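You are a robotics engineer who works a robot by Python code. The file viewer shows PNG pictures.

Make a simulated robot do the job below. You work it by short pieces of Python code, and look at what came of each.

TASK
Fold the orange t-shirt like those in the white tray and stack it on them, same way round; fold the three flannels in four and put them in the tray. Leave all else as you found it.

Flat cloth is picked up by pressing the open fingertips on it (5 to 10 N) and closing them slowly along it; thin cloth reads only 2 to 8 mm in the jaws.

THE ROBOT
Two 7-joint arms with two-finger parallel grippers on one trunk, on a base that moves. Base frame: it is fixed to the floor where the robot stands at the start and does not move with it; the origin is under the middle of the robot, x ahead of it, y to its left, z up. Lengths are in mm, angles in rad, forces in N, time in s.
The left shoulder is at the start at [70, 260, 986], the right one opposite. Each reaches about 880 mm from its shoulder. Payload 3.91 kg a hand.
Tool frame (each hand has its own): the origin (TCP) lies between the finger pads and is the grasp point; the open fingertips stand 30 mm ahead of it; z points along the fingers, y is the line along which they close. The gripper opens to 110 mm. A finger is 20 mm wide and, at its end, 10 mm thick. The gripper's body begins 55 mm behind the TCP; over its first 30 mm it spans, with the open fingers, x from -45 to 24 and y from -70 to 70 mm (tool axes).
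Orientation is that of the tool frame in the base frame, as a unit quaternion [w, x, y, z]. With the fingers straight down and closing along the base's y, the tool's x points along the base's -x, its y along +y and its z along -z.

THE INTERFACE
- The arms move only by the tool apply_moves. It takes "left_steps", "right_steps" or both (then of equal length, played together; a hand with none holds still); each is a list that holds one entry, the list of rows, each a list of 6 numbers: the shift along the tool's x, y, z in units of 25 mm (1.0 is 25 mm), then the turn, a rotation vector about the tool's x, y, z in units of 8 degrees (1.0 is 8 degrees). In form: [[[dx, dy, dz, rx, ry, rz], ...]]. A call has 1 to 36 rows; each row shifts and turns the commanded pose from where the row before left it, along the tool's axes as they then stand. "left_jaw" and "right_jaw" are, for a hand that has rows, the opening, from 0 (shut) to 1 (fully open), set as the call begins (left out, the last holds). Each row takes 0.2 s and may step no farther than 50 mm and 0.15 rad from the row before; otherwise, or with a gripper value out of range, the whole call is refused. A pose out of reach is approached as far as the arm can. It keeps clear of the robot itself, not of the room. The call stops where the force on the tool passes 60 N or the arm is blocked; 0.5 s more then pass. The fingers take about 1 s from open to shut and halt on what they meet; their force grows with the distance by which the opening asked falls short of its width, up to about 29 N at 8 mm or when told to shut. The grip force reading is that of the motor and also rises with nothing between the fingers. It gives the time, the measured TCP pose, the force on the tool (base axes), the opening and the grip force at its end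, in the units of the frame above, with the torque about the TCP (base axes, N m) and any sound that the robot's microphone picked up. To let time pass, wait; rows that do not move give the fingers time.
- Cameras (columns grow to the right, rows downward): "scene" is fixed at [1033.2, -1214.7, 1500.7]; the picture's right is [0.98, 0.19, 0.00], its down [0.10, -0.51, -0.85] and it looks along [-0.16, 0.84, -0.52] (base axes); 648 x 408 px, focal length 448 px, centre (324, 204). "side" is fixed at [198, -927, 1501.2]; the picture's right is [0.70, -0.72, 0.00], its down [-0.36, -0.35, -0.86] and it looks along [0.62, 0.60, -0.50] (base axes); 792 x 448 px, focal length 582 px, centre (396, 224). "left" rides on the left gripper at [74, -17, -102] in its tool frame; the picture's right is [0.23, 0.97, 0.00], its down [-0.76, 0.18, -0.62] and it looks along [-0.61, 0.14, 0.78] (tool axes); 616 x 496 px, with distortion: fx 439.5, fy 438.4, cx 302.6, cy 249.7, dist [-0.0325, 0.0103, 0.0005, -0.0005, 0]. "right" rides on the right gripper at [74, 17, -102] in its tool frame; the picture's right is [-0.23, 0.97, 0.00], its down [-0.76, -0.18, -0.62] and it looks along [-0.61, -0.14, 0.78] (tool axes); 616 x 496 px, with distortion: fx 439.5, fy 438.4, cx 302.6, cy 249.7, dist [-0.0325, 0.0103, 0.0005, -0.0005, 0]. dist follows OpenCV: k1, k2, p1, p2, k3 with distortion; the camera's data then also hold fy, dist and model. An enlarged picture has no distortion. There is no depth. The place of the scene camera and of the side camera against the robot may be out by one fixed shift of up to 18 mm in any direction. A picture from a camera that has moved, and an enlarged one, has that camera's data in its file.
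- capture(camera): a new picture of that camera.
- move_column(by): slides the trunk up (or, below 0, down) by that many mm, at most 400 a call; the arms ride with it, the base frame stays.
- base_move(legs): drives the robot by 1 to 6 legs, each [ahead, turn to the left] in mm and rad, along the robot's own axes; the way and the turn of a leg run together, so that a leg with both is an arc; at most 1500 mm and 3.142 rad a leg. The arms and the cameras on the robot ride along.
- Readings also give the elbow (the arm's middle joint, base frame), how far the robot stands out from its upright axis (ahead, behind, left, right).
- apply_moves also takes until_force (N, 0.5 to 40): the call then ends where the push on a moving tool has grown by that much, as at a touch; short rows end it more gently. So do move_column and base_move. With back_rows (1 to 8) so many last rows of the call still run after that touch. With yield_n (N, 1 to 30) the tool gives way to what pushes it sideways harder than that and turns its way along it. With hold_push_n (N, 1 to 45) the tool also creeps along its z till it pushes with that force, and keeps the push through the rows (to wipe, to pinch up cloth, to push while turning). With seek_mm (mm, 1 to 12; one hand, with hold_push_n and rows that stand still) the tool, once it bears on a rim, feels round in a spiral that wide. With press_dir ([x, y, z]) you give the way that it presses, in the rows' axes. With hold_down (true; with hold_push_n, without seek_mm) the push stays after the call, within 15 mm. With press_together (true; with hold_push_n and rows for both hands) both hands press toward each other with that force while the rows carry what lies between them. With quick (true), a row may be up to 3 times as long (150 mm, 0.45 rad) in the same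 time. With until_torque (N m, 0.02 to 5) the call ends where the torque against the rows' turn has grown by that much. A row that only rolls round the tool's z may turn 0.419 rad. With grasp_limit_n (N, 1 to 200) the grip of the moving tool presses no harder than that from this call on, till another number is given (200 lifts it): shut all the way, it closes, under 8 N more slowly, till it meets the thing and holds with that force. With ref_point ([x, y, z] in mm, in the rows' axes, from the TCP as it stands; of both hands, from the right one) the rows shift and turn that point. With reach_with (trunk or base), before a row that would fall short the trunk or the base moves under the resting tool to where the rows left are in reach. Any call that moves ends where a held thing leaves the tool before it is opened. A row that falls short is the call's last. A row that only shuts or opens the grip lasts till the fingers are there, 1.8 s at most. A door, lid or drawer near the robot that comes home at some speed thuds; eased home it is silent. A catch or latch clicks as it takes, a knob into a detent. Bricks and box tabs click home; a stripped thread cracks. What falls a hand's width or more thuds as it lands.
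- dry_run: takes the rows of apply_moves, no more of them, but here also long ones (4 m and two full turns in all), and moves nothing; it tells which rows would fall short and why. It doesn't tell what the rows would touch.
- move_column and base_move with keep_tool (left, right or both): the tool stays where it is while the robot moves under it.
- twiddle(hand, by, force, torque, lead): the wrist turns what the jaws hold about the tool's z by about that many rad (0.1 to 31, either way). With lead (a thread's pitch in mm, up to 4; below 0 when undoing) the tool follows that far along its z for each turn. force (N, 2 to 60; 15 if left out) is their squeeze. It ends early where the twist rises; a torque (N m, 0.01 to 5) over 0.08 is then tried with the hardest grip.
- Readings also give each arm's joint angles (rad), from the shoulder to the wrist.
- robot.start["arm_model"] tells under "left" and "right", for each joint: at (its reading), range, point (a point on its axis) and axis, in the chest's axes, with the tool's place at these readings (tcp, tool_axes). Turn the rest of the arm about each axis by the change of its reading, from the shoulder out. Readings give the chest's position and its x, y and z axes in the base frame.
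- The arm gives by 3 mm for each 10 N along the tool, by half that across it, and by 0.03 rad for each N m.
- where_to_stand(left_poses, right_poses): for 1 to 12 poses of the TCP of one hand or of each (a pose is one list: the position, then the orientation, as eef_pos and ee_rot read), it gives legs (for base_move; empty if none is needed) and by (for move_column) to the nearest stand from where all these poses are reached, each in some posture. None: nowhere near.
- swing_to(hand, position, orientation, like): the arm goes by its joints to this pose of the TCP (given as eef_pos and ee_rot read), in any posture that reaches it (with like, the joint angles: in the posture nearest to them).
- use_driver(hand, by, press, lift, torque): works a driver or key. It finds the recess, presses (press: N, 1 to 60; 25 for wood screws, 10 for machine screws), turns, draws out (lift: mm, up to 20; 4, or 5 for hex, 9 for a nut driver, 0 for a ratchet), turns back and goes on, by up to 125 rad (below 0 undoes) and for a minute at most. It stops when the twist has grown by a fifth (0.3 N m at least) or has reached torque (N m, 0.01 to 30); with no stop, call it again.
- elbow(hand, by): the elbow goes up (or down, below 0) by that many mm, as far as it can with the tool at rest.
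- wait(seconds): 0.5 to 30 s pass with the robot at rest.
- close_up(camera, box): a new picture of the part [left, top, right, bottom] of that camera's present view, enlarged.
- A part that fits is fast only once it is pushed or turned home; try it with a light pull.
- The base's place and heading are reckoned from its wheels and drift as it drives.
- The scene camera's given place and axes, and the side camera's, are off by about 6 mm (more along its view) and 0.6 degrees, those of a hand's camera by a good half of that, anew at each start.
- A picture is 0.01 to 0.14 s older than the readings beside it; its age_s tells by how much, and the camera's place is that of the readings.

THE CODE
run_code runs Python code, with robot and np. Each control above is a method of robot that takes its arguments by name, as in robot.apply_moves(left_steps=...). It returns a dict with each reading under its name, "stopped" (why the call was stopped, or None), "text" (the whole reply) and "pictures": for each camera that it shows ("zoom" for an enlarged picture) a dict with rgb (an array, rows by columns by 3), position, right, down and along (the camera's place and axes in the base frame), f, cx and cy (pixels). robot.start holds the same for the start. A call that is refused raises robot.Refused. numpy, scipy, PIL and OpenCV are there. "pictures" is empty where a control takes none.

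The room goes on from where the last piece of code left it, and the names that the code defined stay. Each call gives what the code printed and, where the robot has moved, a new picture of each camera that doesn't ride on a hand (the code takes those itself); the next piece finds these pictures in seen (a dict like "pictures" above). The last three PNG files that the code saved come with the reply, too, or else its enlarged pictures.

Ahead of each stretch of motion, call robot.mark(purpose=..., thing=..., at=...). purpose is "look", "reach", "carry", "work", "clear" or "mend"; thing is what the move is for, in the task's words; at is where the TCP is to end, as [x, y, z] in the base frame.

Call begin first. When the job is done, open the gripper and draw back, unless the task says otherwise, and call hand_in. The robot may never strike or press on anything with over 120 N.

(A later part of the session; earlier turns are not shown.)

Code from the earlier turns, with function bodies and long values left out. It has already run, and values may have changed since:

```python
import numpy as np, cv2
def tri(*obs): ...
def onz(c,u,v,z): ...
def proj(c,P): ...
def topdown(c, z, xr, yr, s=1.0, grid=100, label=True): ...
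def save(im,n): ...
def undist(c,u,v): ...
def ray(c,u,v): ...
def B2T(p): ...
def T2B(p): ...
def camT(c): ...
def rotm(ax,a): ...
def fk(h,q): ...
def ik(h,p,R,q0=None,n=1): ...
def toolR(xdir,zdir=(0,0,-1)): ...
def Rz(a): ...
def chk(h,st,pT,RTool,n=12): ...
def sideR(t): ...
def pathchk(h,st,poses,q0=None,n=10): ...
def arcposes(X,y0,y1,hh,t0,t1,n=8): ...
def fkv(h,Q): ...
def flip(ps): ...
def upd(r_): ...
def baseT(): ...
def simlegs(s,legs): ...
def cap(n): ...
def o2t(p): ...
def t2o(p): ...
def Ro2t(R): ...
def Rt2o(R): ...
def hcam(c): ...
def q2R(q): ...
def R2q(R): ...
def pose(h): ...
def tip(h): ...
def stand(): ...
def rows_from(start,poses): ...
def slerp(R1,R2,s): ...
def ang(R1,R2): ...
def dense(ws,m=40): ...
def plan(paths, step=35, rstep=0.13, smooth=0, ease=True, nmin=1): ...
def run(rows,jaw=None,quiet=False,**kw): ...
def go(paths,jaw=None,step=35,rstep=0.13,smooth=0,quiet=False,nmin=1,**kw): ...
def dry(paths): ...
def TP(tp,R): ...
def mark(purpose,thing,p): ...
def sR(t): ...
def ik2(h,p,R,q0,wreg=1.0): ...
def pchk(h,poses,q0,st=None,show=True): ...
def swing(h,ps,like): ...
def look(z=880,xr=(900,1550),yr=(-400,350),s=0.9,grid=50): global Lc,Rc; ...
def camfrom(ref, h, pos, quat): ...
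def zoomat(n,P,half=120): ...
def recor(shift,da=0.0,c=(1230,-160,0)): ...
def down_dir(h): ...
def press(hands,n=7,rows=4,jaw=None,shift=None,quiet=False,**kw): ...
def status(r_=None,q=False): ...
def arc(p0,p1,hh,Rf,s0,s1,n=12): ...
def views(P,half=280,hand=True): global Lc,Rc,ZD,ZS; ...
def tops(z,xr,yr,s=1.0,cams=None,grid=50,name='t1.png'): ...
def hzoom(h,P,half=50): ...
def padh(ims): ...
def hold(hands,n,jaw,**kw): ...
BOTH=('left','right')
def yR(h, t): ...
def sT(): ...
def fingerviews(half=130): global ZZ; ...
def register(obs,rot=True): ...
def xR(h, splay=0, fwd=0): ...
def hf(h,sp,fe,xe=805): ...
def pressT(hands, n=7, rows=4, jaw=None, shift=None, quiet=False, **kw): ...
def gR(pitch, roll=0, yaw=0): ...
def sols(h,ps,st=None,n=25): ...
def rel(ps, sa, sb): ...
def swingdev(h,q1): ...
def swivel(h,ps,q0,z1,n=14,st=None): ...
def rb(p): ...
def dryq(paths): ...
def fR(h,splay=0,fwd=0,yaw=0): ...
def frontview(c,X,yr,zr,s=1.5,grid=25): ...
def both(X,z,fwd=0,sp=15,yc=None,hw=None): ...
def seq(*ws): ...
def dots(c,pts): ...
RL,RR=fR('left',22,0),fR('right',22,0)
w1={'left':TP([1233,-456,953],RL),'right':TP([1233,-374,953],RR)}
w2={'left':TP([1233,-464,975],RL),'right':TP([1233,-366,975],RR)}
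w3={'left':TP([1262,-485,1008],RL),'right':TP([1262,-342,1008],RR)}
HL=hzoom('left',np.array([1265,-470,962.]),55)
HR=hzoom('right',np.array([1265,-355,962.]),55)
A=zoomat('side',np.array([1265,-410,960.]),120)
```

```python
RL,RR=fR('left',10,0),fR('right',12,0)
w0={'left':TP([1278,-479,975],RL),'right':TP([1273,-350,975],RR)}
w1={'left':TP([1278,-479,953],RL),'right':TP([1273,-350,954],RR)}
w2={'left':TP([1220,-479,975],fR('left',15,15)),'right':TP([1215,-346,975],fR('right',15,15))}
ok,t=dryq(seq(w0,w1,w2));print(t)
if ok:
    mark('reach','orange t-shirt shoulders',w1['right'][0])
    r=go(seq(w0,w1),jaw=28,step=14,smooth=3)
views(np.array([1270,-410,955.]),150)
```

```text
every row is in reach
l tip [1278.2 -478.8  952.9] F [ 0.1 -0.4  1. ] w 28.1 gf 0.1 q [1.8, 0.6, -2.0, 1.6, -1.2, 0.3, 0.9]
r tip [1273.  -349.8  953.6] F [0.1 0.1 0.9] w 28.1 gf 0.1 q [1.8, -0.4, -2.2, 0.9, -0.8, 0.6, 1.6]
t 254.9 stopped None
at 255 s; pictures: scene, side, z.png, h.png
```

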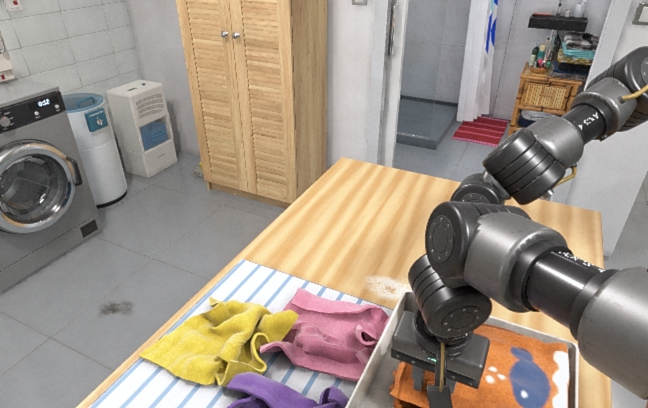

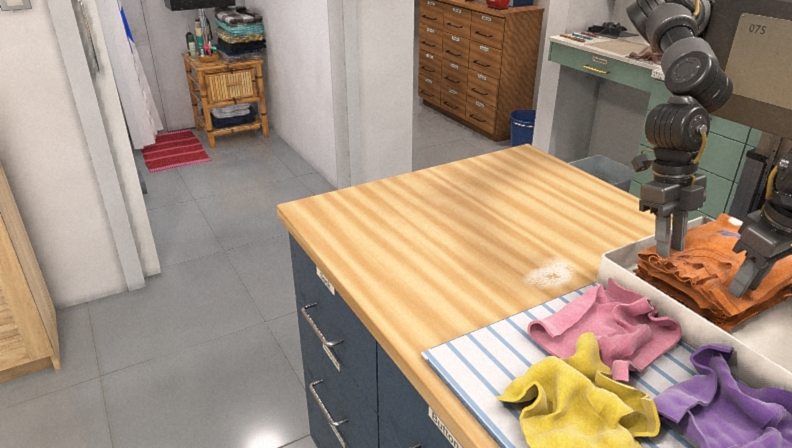

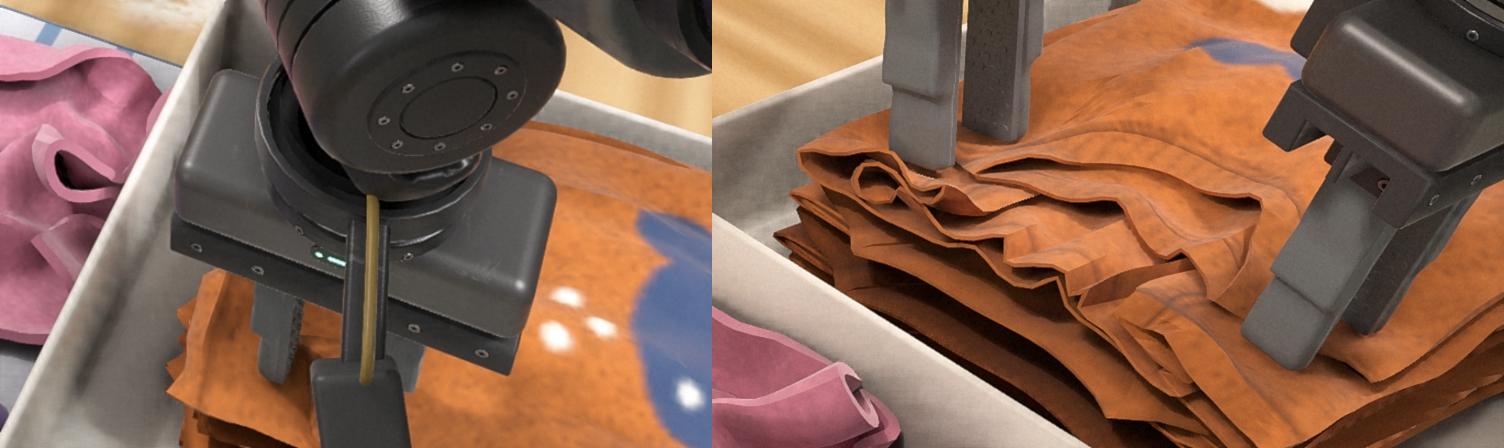

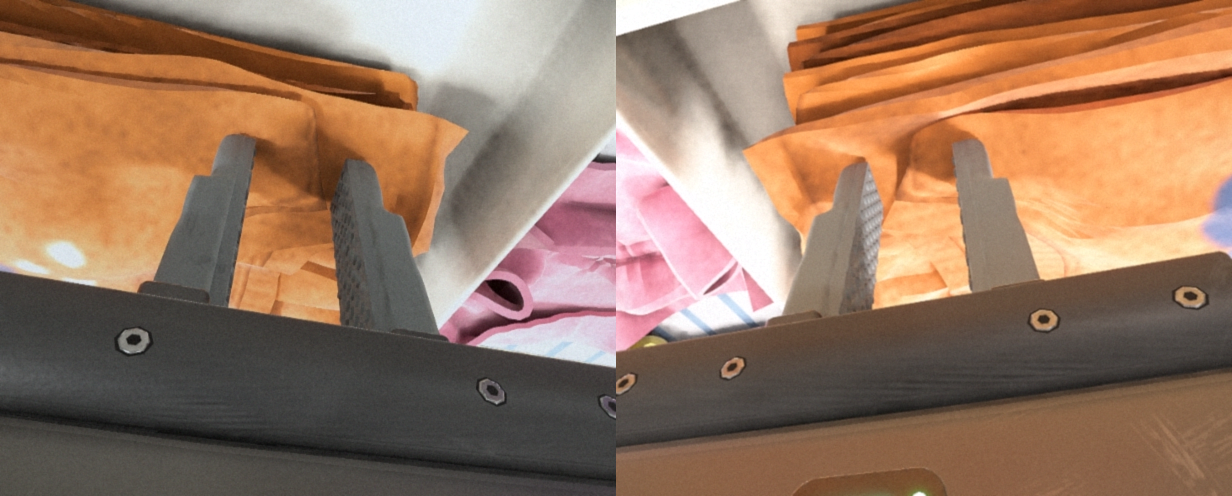

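```python
for dX,j in((-5,18),(-10,8),(-13,0)):
    r=go({'left':[TP([1278+dX,-479,951.5],RL)],'right':[TP([1273+dX,-350,952],RR)]},jaw=j,nmin=2,quiet=(j>0))
r=hold(BOTH,1,0)
views(np.array([1270,-410,955.]),150)
```

```text
l tip [1264.8 -478.6  951.6] F [ 0.3 -0.2 -0.4] w 0.0 gf 20.3 q [1.8, 0.6, -2.0, 1.5, -1.2, 0.3, 0.9]
r tip [1260.7 -350.2  951.9] F [ 0.2 -0.   0.3] w 0.0 gf 4.7 q [1.8, -0.4, -2.3, 0.8, -0.8, 0.7, 1.5]
t 257.5 stopped None
l tip [1264.7 -478.6  951.5] F [ 0.3 -0.2 -0.4] w 0.0 gf 20.5 q [1.8, 0.6, -2.0, 1.5, -1.2, 0.3, 0.9]
r tip [1260.6 -350.2  951.7] F [ 0.1 -0.2  0.2] w 0.0 gf 4.1 q [1.8, -0.4, -2.3, 0.9, -0.8, 0.7, 1.5]
t 257.8 stopped None | left_mean force: [0.18, -0.34, -0.43] / right_mean force: [0.1, -0.1, 0.24]
at 258 s; pictures: scene, side, z.png, h.png
```

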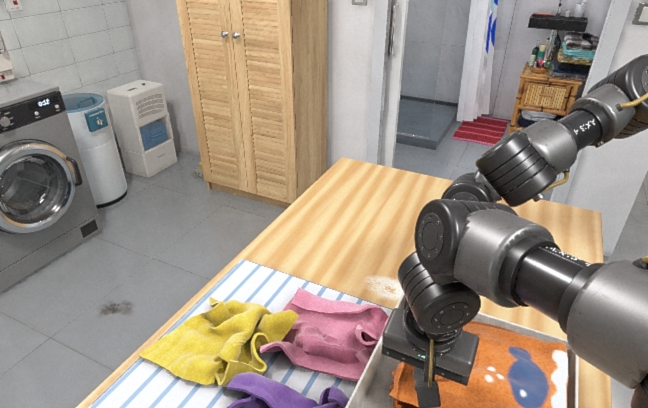

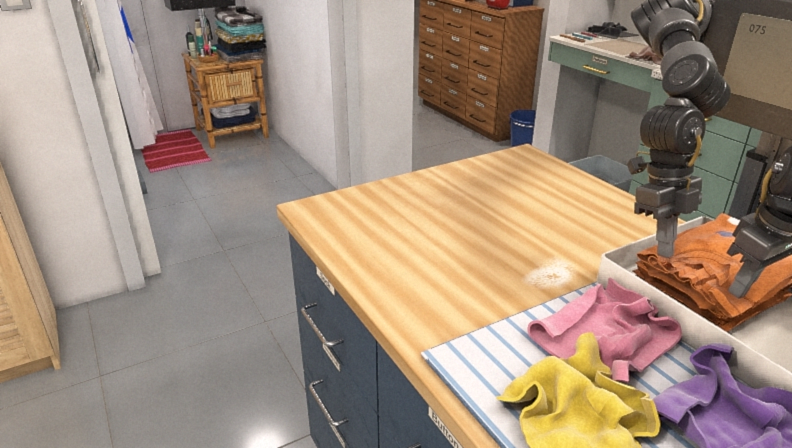

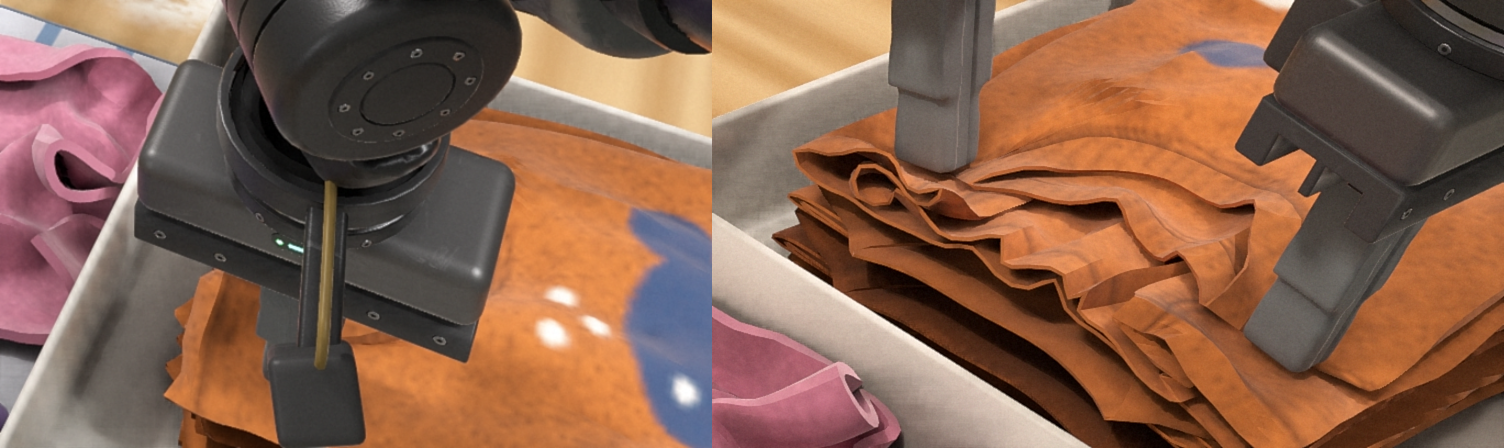

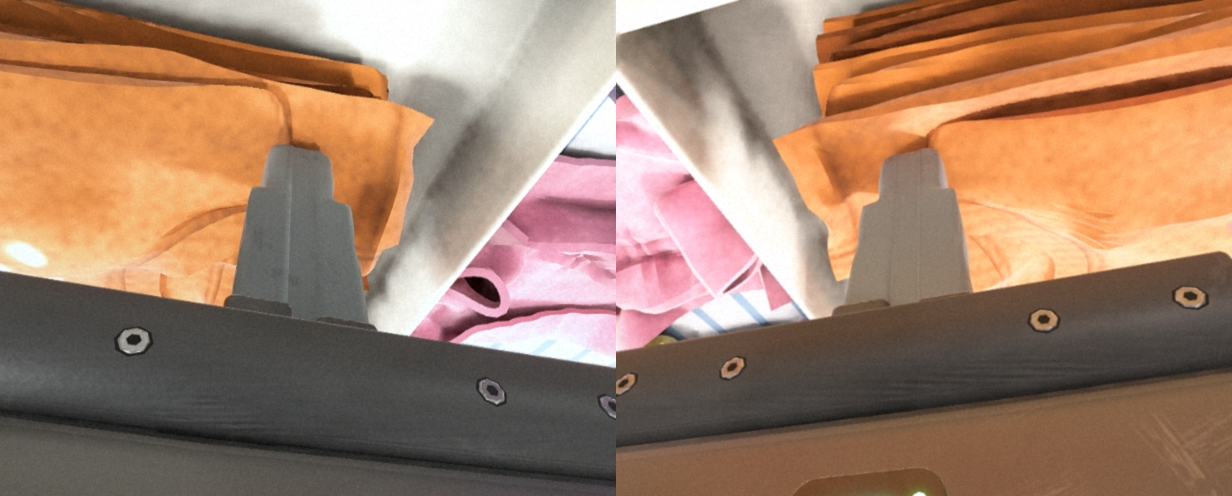

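```python
mark('mend','orange t-shirt shoulders',TP([1271,-350,947],RR)[0])
r=go({'left':[TP([1265,-479,966],RL)],'right':[TP([1260,-350,966],RR)]},step=14,quiet=True)
r=go({'left':[TP([1275,-479,968],RL)],'right':[TP([1270,-350,968],RR)]},jaw=30,nmin=2,quiet=True)
r=go({'left':[TP([1275,-479,946],RL)],'right':[TP([1270,-350,946.5],RR)]},step=8)
views(np.array([1270,-410,955.]),150)
```

```text
l tip [1274.7 -479.4  946.4] F [ 0.4 -0.2  0.9] w 30.0 gf 0.1 q [1.8, 0.6, -2.0, 1.6, -1.2, 0.3, 0.9]
r tip [1270.7 -349.7  946.3] F [-0.1 -0.1  1.2] w 30.0 gf 0.0 q [1.8, -0.4, -2.2, 0.9, -0.8, 0.6, 1.5]
t 261.0 stopped None
at 261 s; pictures: scene, side, z.png, h.png
```

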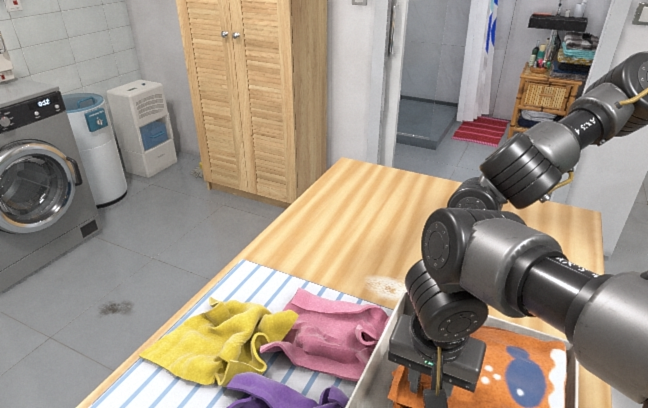

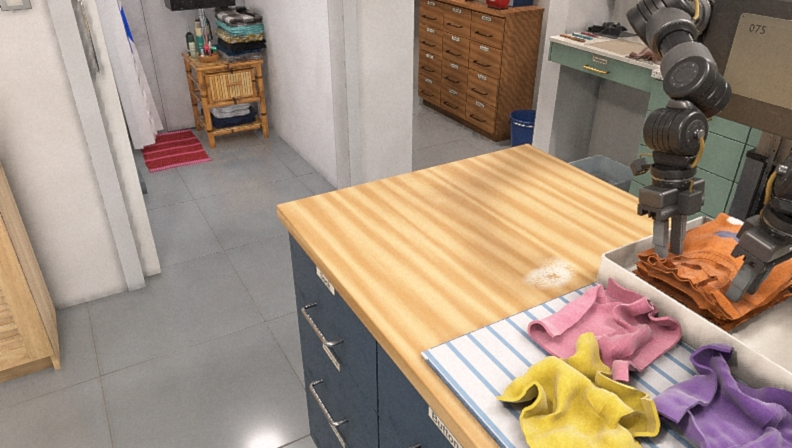

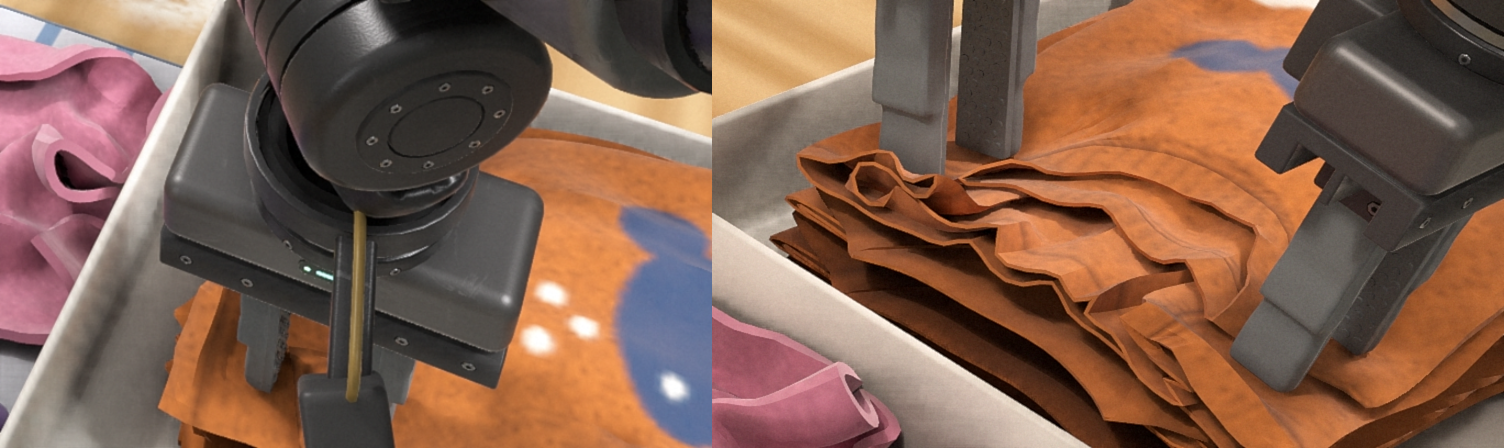

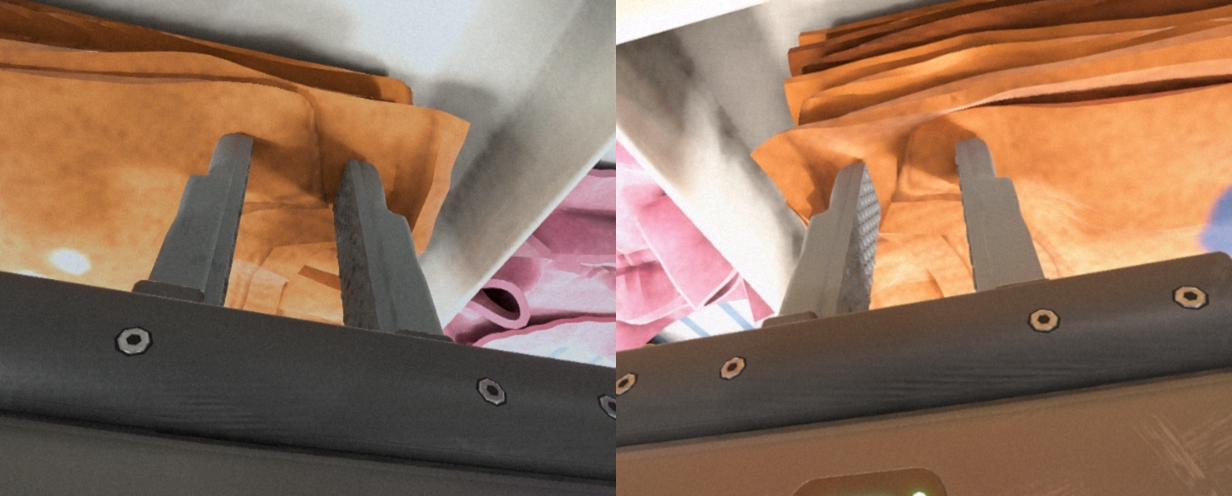

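```python
r=pressT(BOTH,3,rows=6)
views(np.array([1270,-410,955.]),150)
```

```text
l tip [1274.9 -478.1  942. ] F [-0.1 -0.4  0.7] w 30.0 gf 0.0 q [1.8, 0.6, -2.0, 1.6, -1.2, 0.3, 0.9]
r tip [1270.6 -350.2  943.4] F [ 0.  -0.1  1. ] w 30.0 gf 0.2 q [1.8, -0.4, -2.2, 0.9, -0.8, 0.6, 1.5]
t 262.8 stopped None | left_mean force: [0.14, -0.11, 0.77] / right_mean force: [0.03, -0.03, 0.97]
at 263 s; pictures: scene, side, z.png, h.png
```

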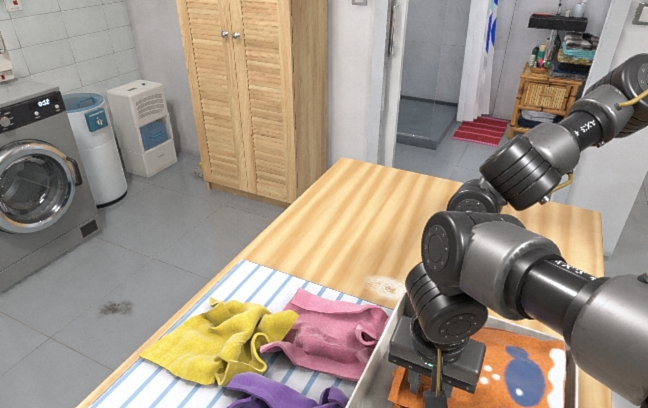

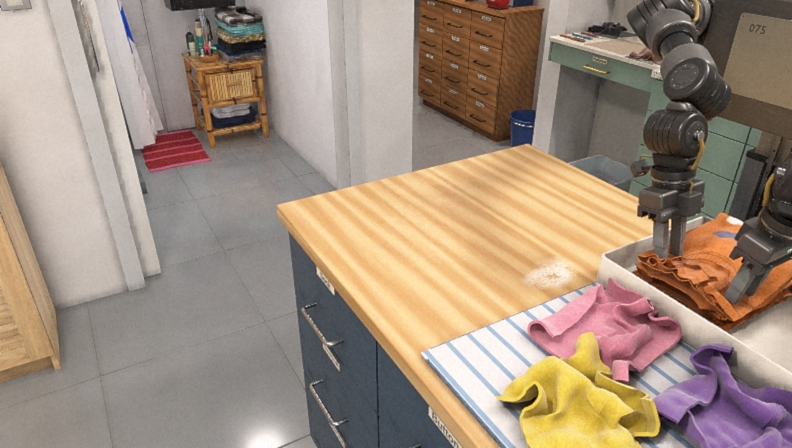

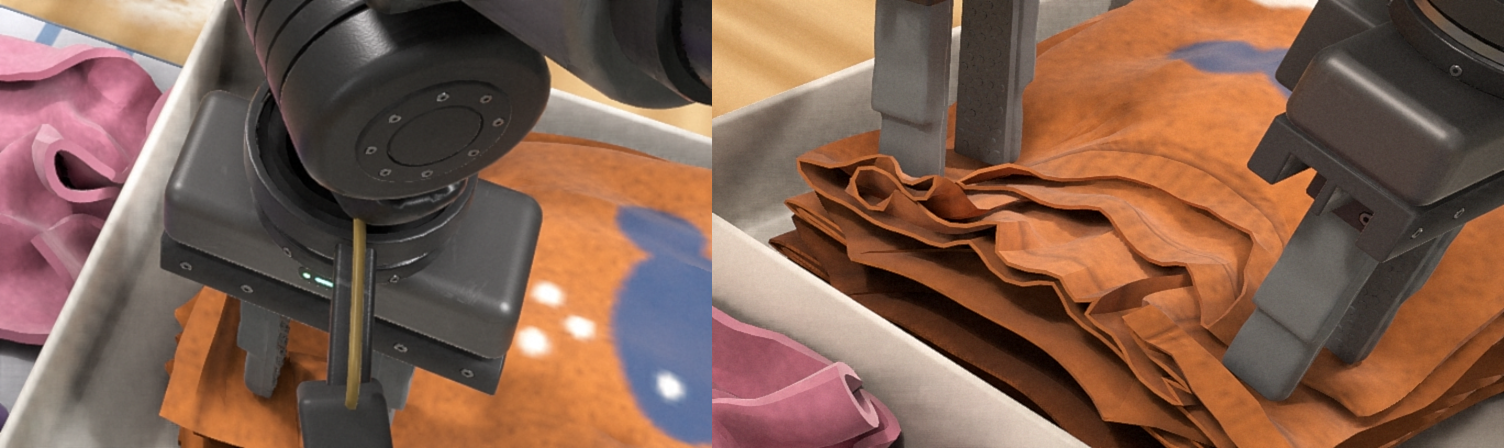

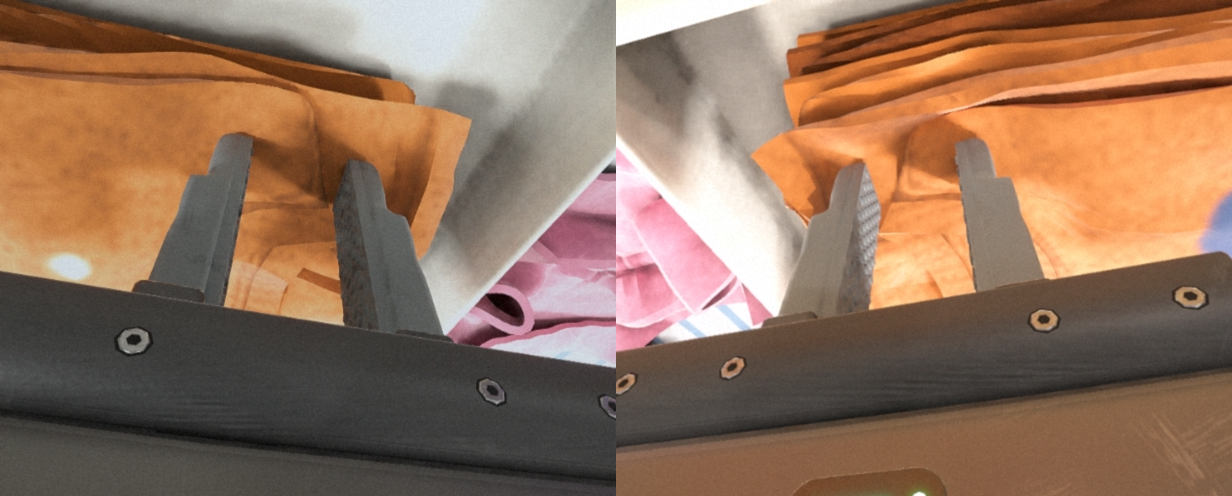

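```python
for dX,j in((5,19),(10,9),(13,0)):
    r=go({'left':[TP([1275+dX,-478.5,944],RL)],'right':[TP([1270.5+dX,-350,944.5],RR)]},jaw=j,nmin=2,quiet=(j>0))
views(np.array([1270,-410,955.]),150)
```

```text
l tip [1288.  -478.9  944.1] F [-0.4 -0.4  0.4] w 2.6 gf 18.2 q [1.8, 0.7, -2.0, 1.6, -1.2, 0.3, 1.0]
r tip [1283.5 -350.5  944.6] F [-0.6  0.2  0.6] w 2.0 gf 16.9 q [1.8, -0.4, -2.2, 1.0, -0.8, 0.6, 1.6]
t 266.3 stopped None
at 266 s; pictures: scene, side, z.png, h.png
```

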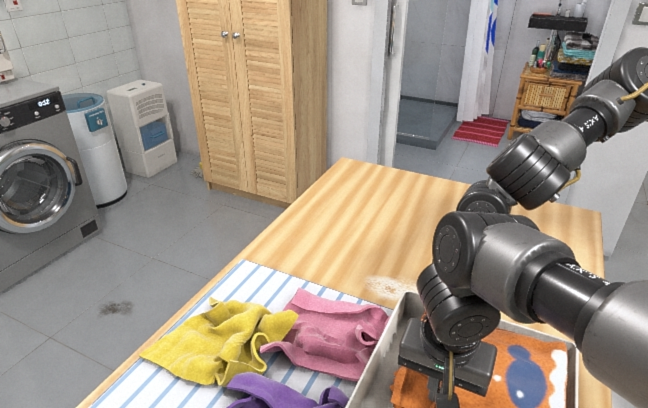

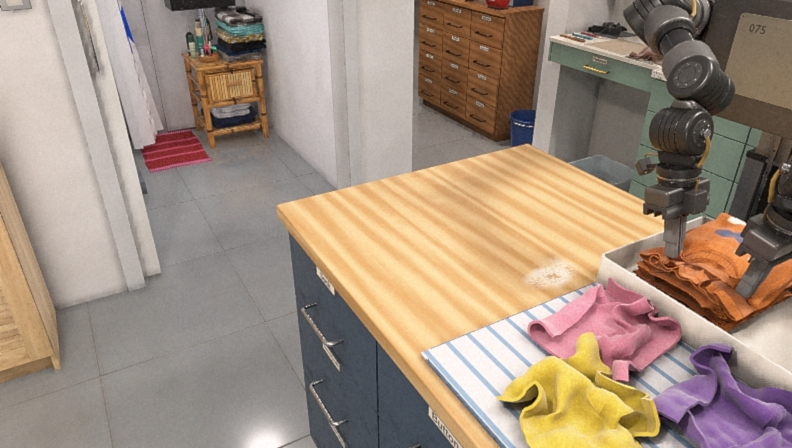

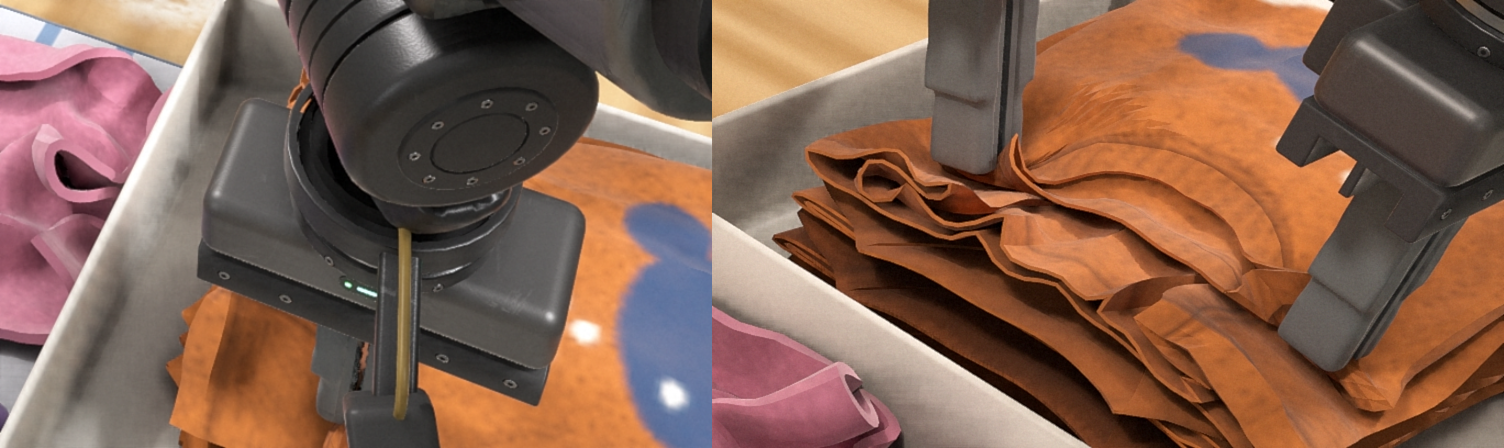

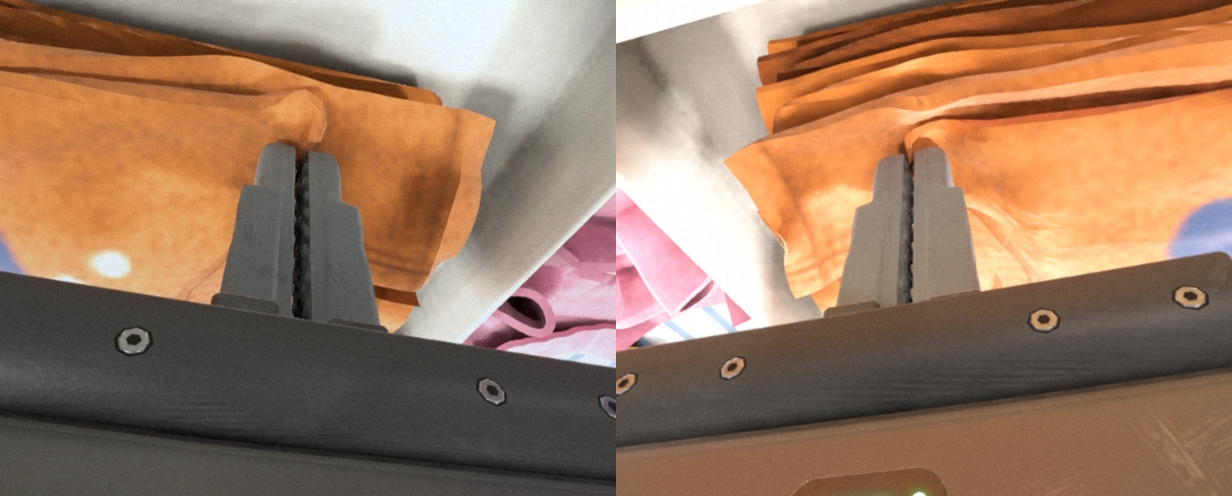

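```python
mark('work','orange t-shirt top half',TP([1242,-347,962],RR)[0])
w1={'left':TP([1286,-479,968],RL),'right':TP([1281,-349,968],RR)}
w2={'left':TP([1266,-478,992],RL),'right':TP([1262,-347,992],RR)}
r=go(seq(w1,w2),step=12,smooth=3)
views(np.array([1320,-410,955.]),190)
```

```text
l tip [1265.9 -478.   991.6] F [ 0.3 -0.3 -0.3] w 2.6 gf 17.6 q [1.9, 0.6, -2.0, 1.5, -1.2, 0.4, 0.9]
r tip [1262.3 -346.3  991.8] F [ 0.2  0.1 -0.3] w 2.0 gf 16.4 q [1.9, -0.4, -2.2, 0.9, -0.9, 0.7, 1.5]
t 268.0 stopped None
at 268 s; pictures: scene, side, z.png, h.png
```

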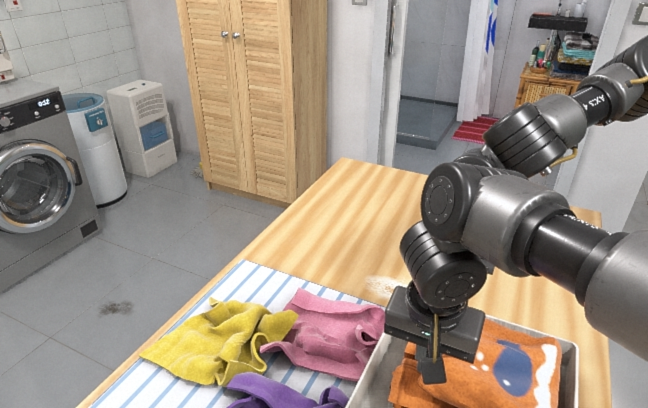

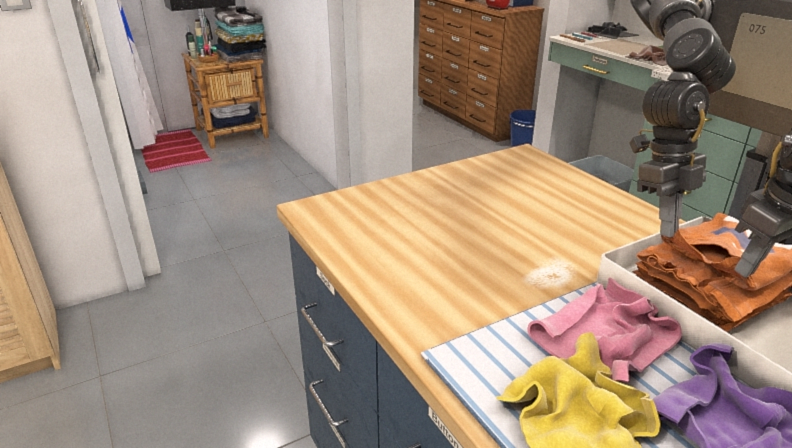

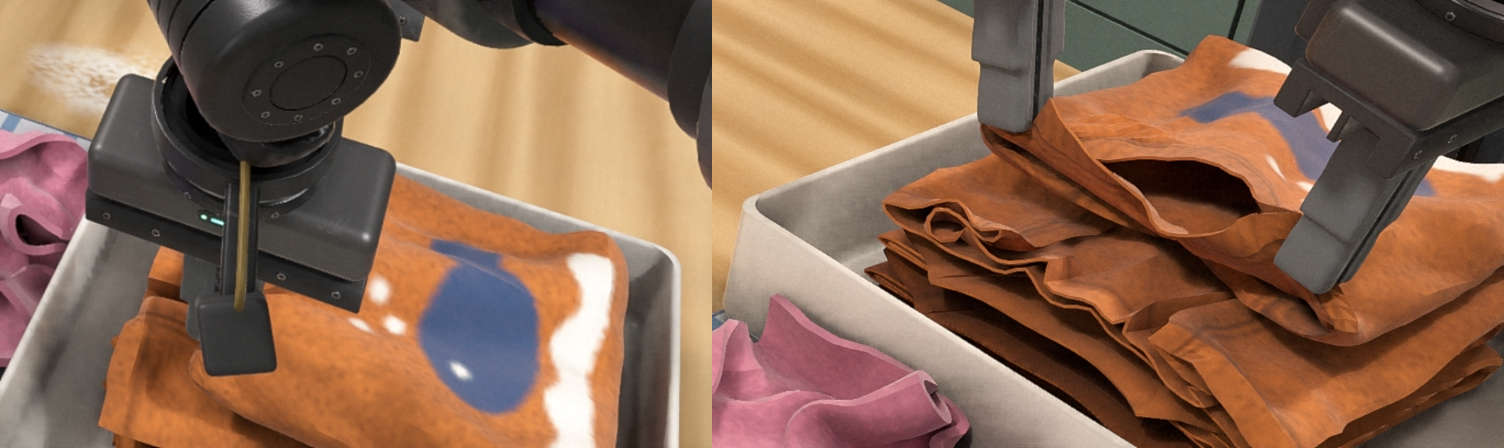

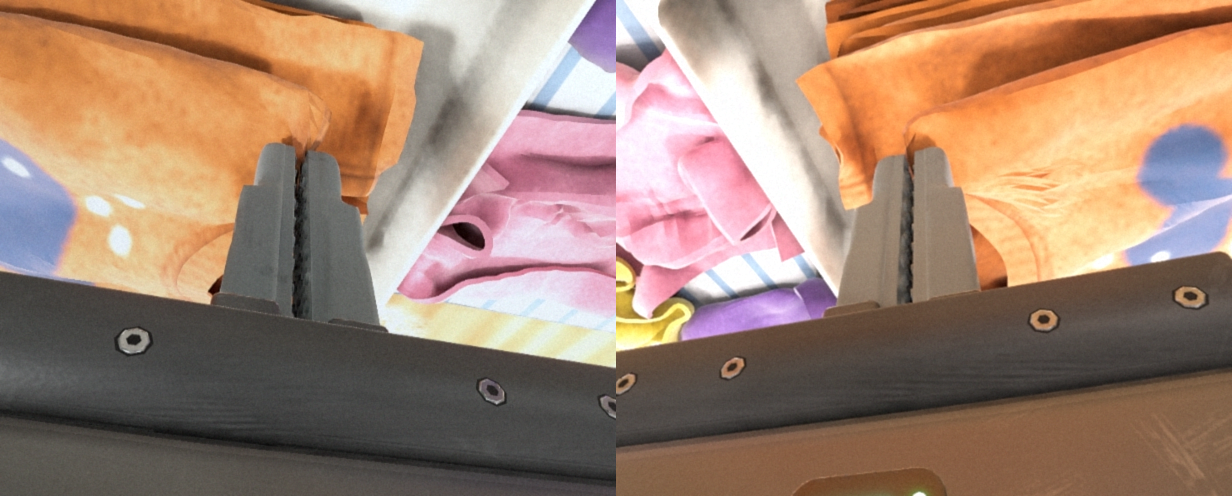

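```python
ZS,ZD=zoomat('scene',np.array([1330,-420,950.]),240),zoomat('side',np.array([1320,-420,950.]),230)
tops(962,(1180,1480),(-560,-260),2.0,cams=[ZS,ZD],grid=25)
```

```text
at 271 s; pictures: t1.png
```

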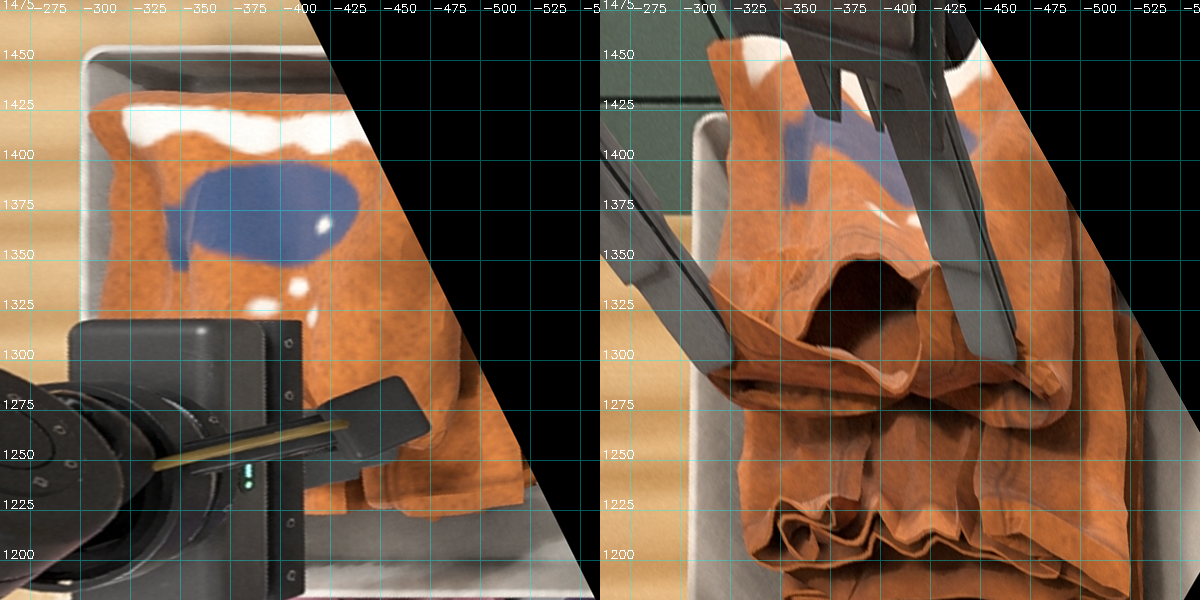

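```python
RL,RR=fR('left',12,0),fR('right',17,0)
w1={'left':TP([1240,-485,982],RL),'right':TP([1236,-338,982],RR)}
w2={'left':TP([1236,-485,962],RL),'right':TP([1232,-338,962],RR)}
ok,t=dryq(seq(w1,w2));print(t)
if ok: r=go(seq(w1,w2),step=10,smooth=3)
views(np.array([1320,-410,955.]),190)
```

```text
every row is in reach
l tip [1236.1 -485.5  962.5] F [0.5 0.4 0.1] w 2.6 gf 18.0 q [1.8, 0.6, -2.0, 1.3, -1.2, 0.4, 0.8]
r tip [1232.1 -338.1  961.2] F [-0.1 -0.3  0.3] w 2.0 gf 16.8 q [1.8, -0.3, -2.2, 0.8, -0.8, 0.7, 1.4]
t 275.1 stopped None
at 276 s; pictures: scene, side, z.png, h.png
```

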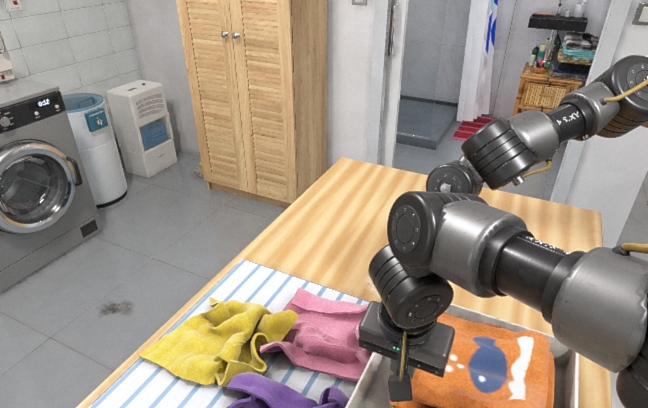

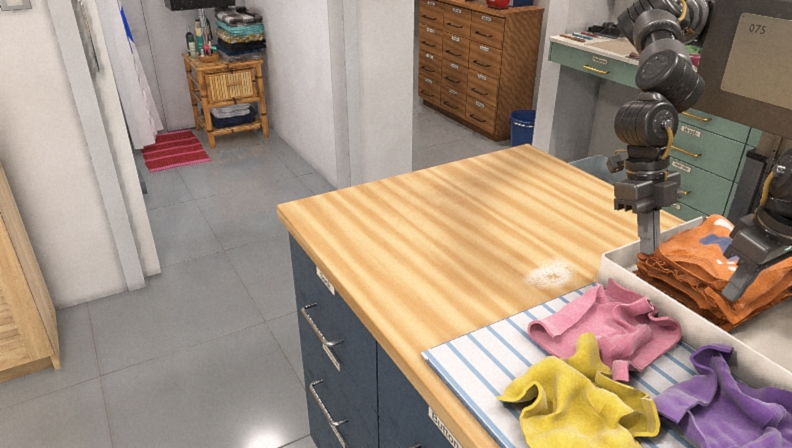

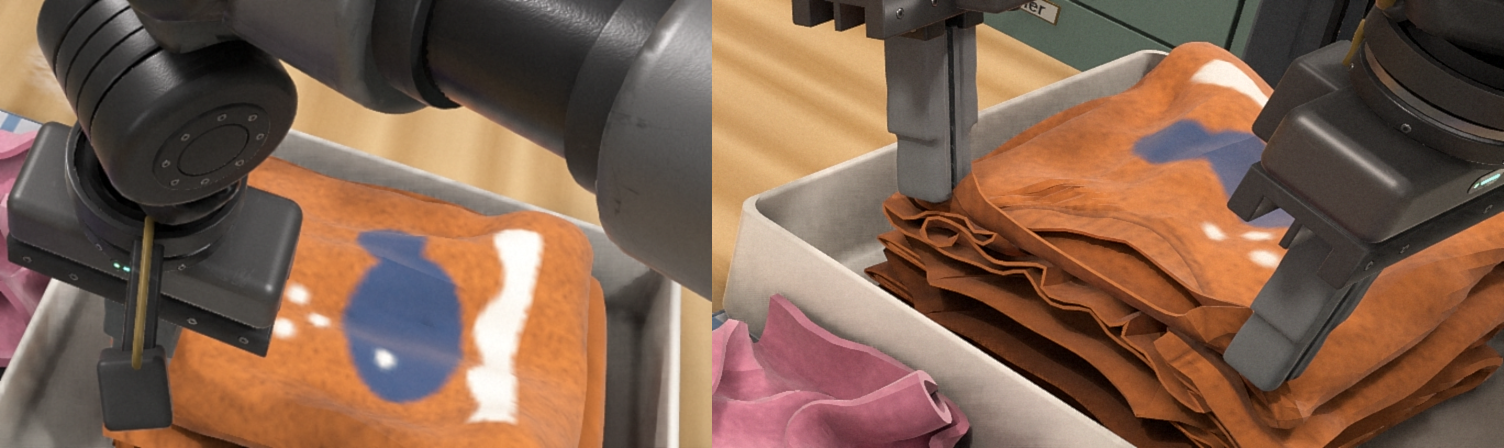

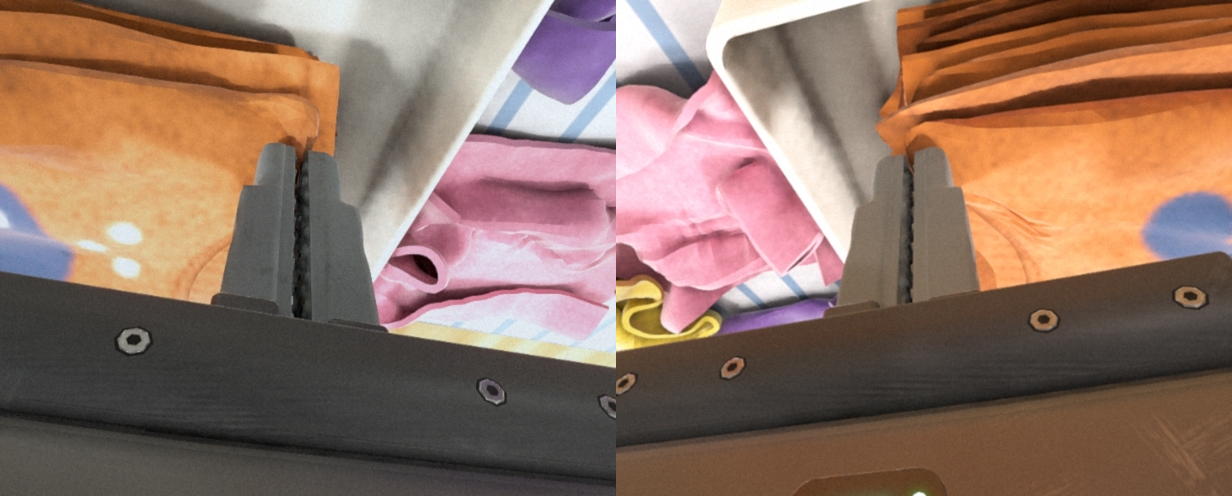

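```python
mark('clear','orange t-shirt',TP([1210,-320,1040],RR)[0])
r=go({'left':[TP([1226,-485,962],RL)],'right':[TP([1222,-338,962],RR)]},jaw=26,nmin=3,quiet=True)
RL2,RR2=fR('left',14,10),fR('right',20,10)
w1={'left':TP([1203,-485,966],RL2),'right':TP([1200,-338,966],RR2)}
w2={'left':TP([1190,-495,1040],RL2),'right':TP([1195,-310,1040],RR2)}
ok,t=dryq(seq(w1,w2));print(t)
if ok: r=go(seq(w1,w2),step=18,smooth=2)
views(np.array([1320,-410,955.]),210)
```

```text
every row is in reach
l tip [1189.6 -495.2 1040.1] F [ 0.1 -0.4  0.2] w 25.4 gf 0.2 q [1.9, 0.6, -2.0, 1.3, -1.2, 0.4, 0.7]
r tip [1195.2 -310.4 1039.9] F [ 0.1  0.1 -0.1] w 26.1 gf 0.0 q [1.9, -0.2, -2.1, 1.0, -0.8, 0.6, 1.4]
t 278.5 stopped None
at 278 s; pictures: scene, side, z.png, h.png
```

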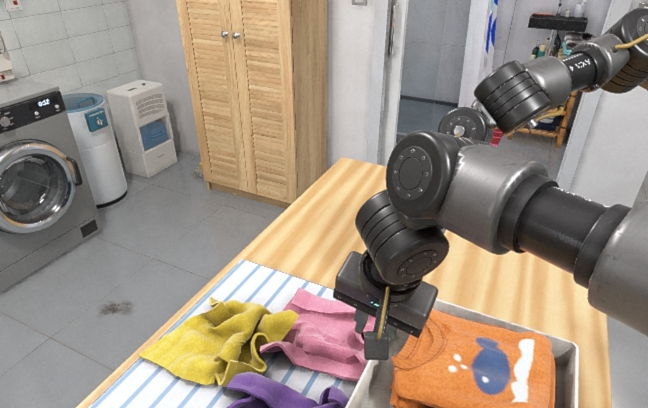

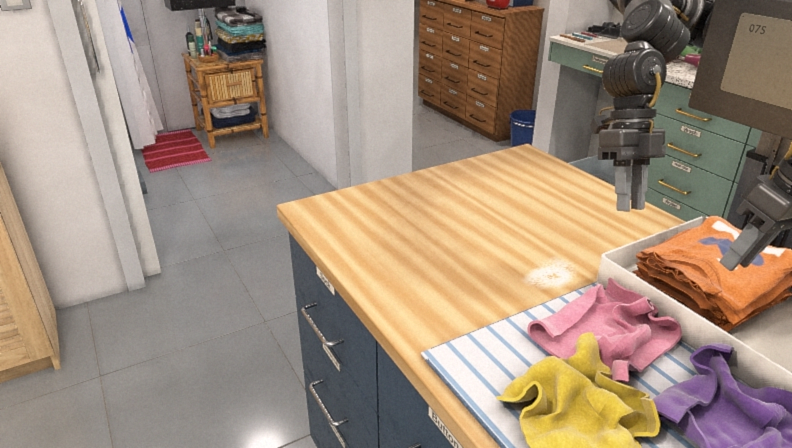

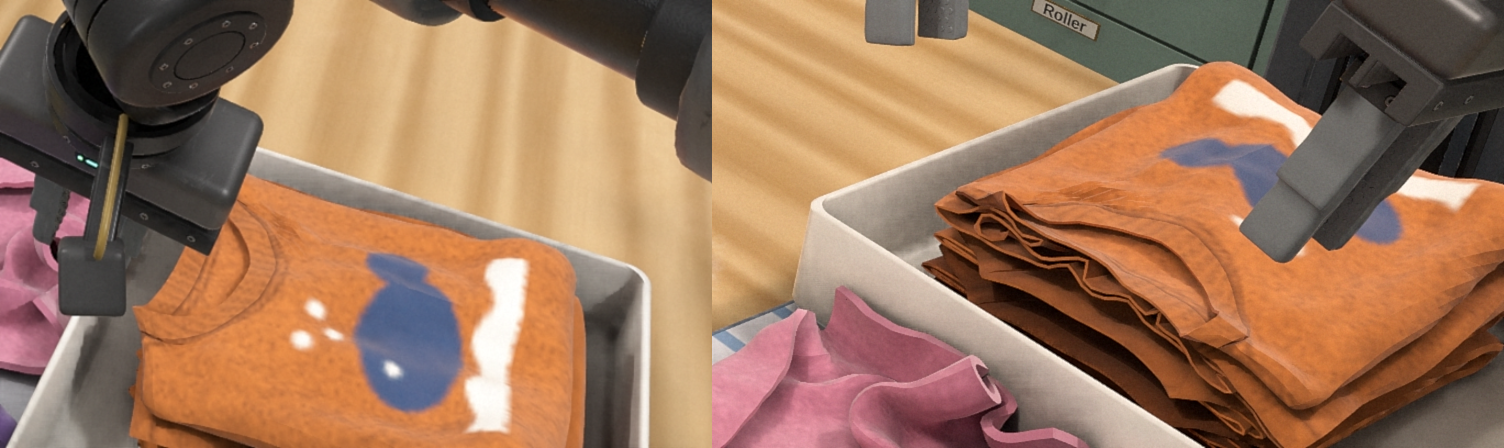

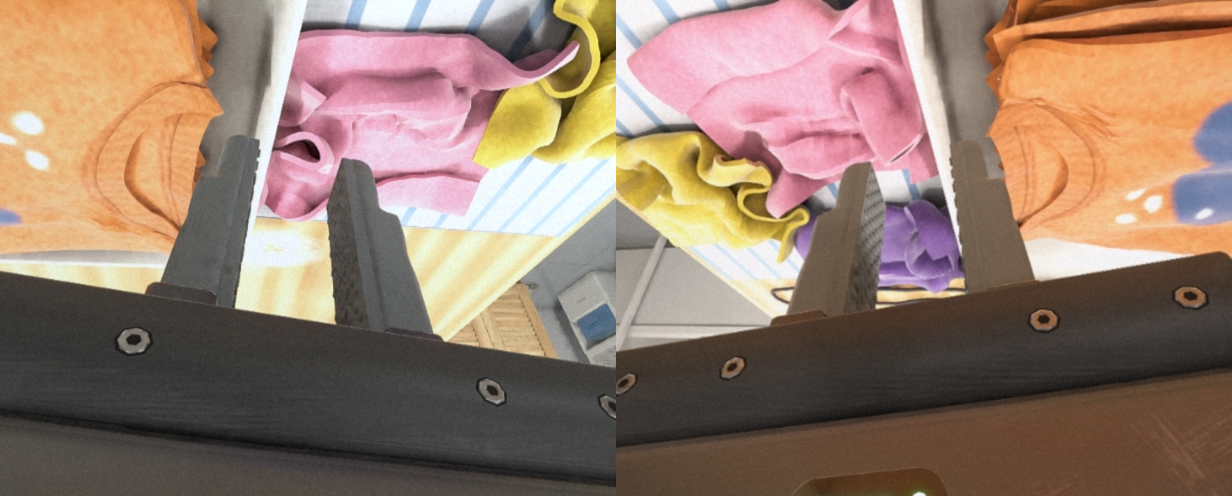

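```python
ZS,ZD=zoomat('scene',np.array([1330,-420,950.]),240),zoomat('side',np.array([1320,-420,950.]),230)
tops(960,(1180,1480),(-560,-260),2.0,cams=[ZS,ZD],grid=25)
FS=zoomat('scene',np.array([1000,-470,890.]),270);FD=zoomat('side',np.array([1010,-470,890.]),270)
save(cv2.resize(FS['rgb'],None,fx=2,fy=2,interpolation=cv2.INTER_CUBIC),'a.png');save(cv2.resize(FD['rgb'],None,fx=1.7,fy=1.7,interpolation=cv2.INTER_CUBIC),'b.png')
```

```text
at 278 s; pictures: t1.png, a.png, b.png
```

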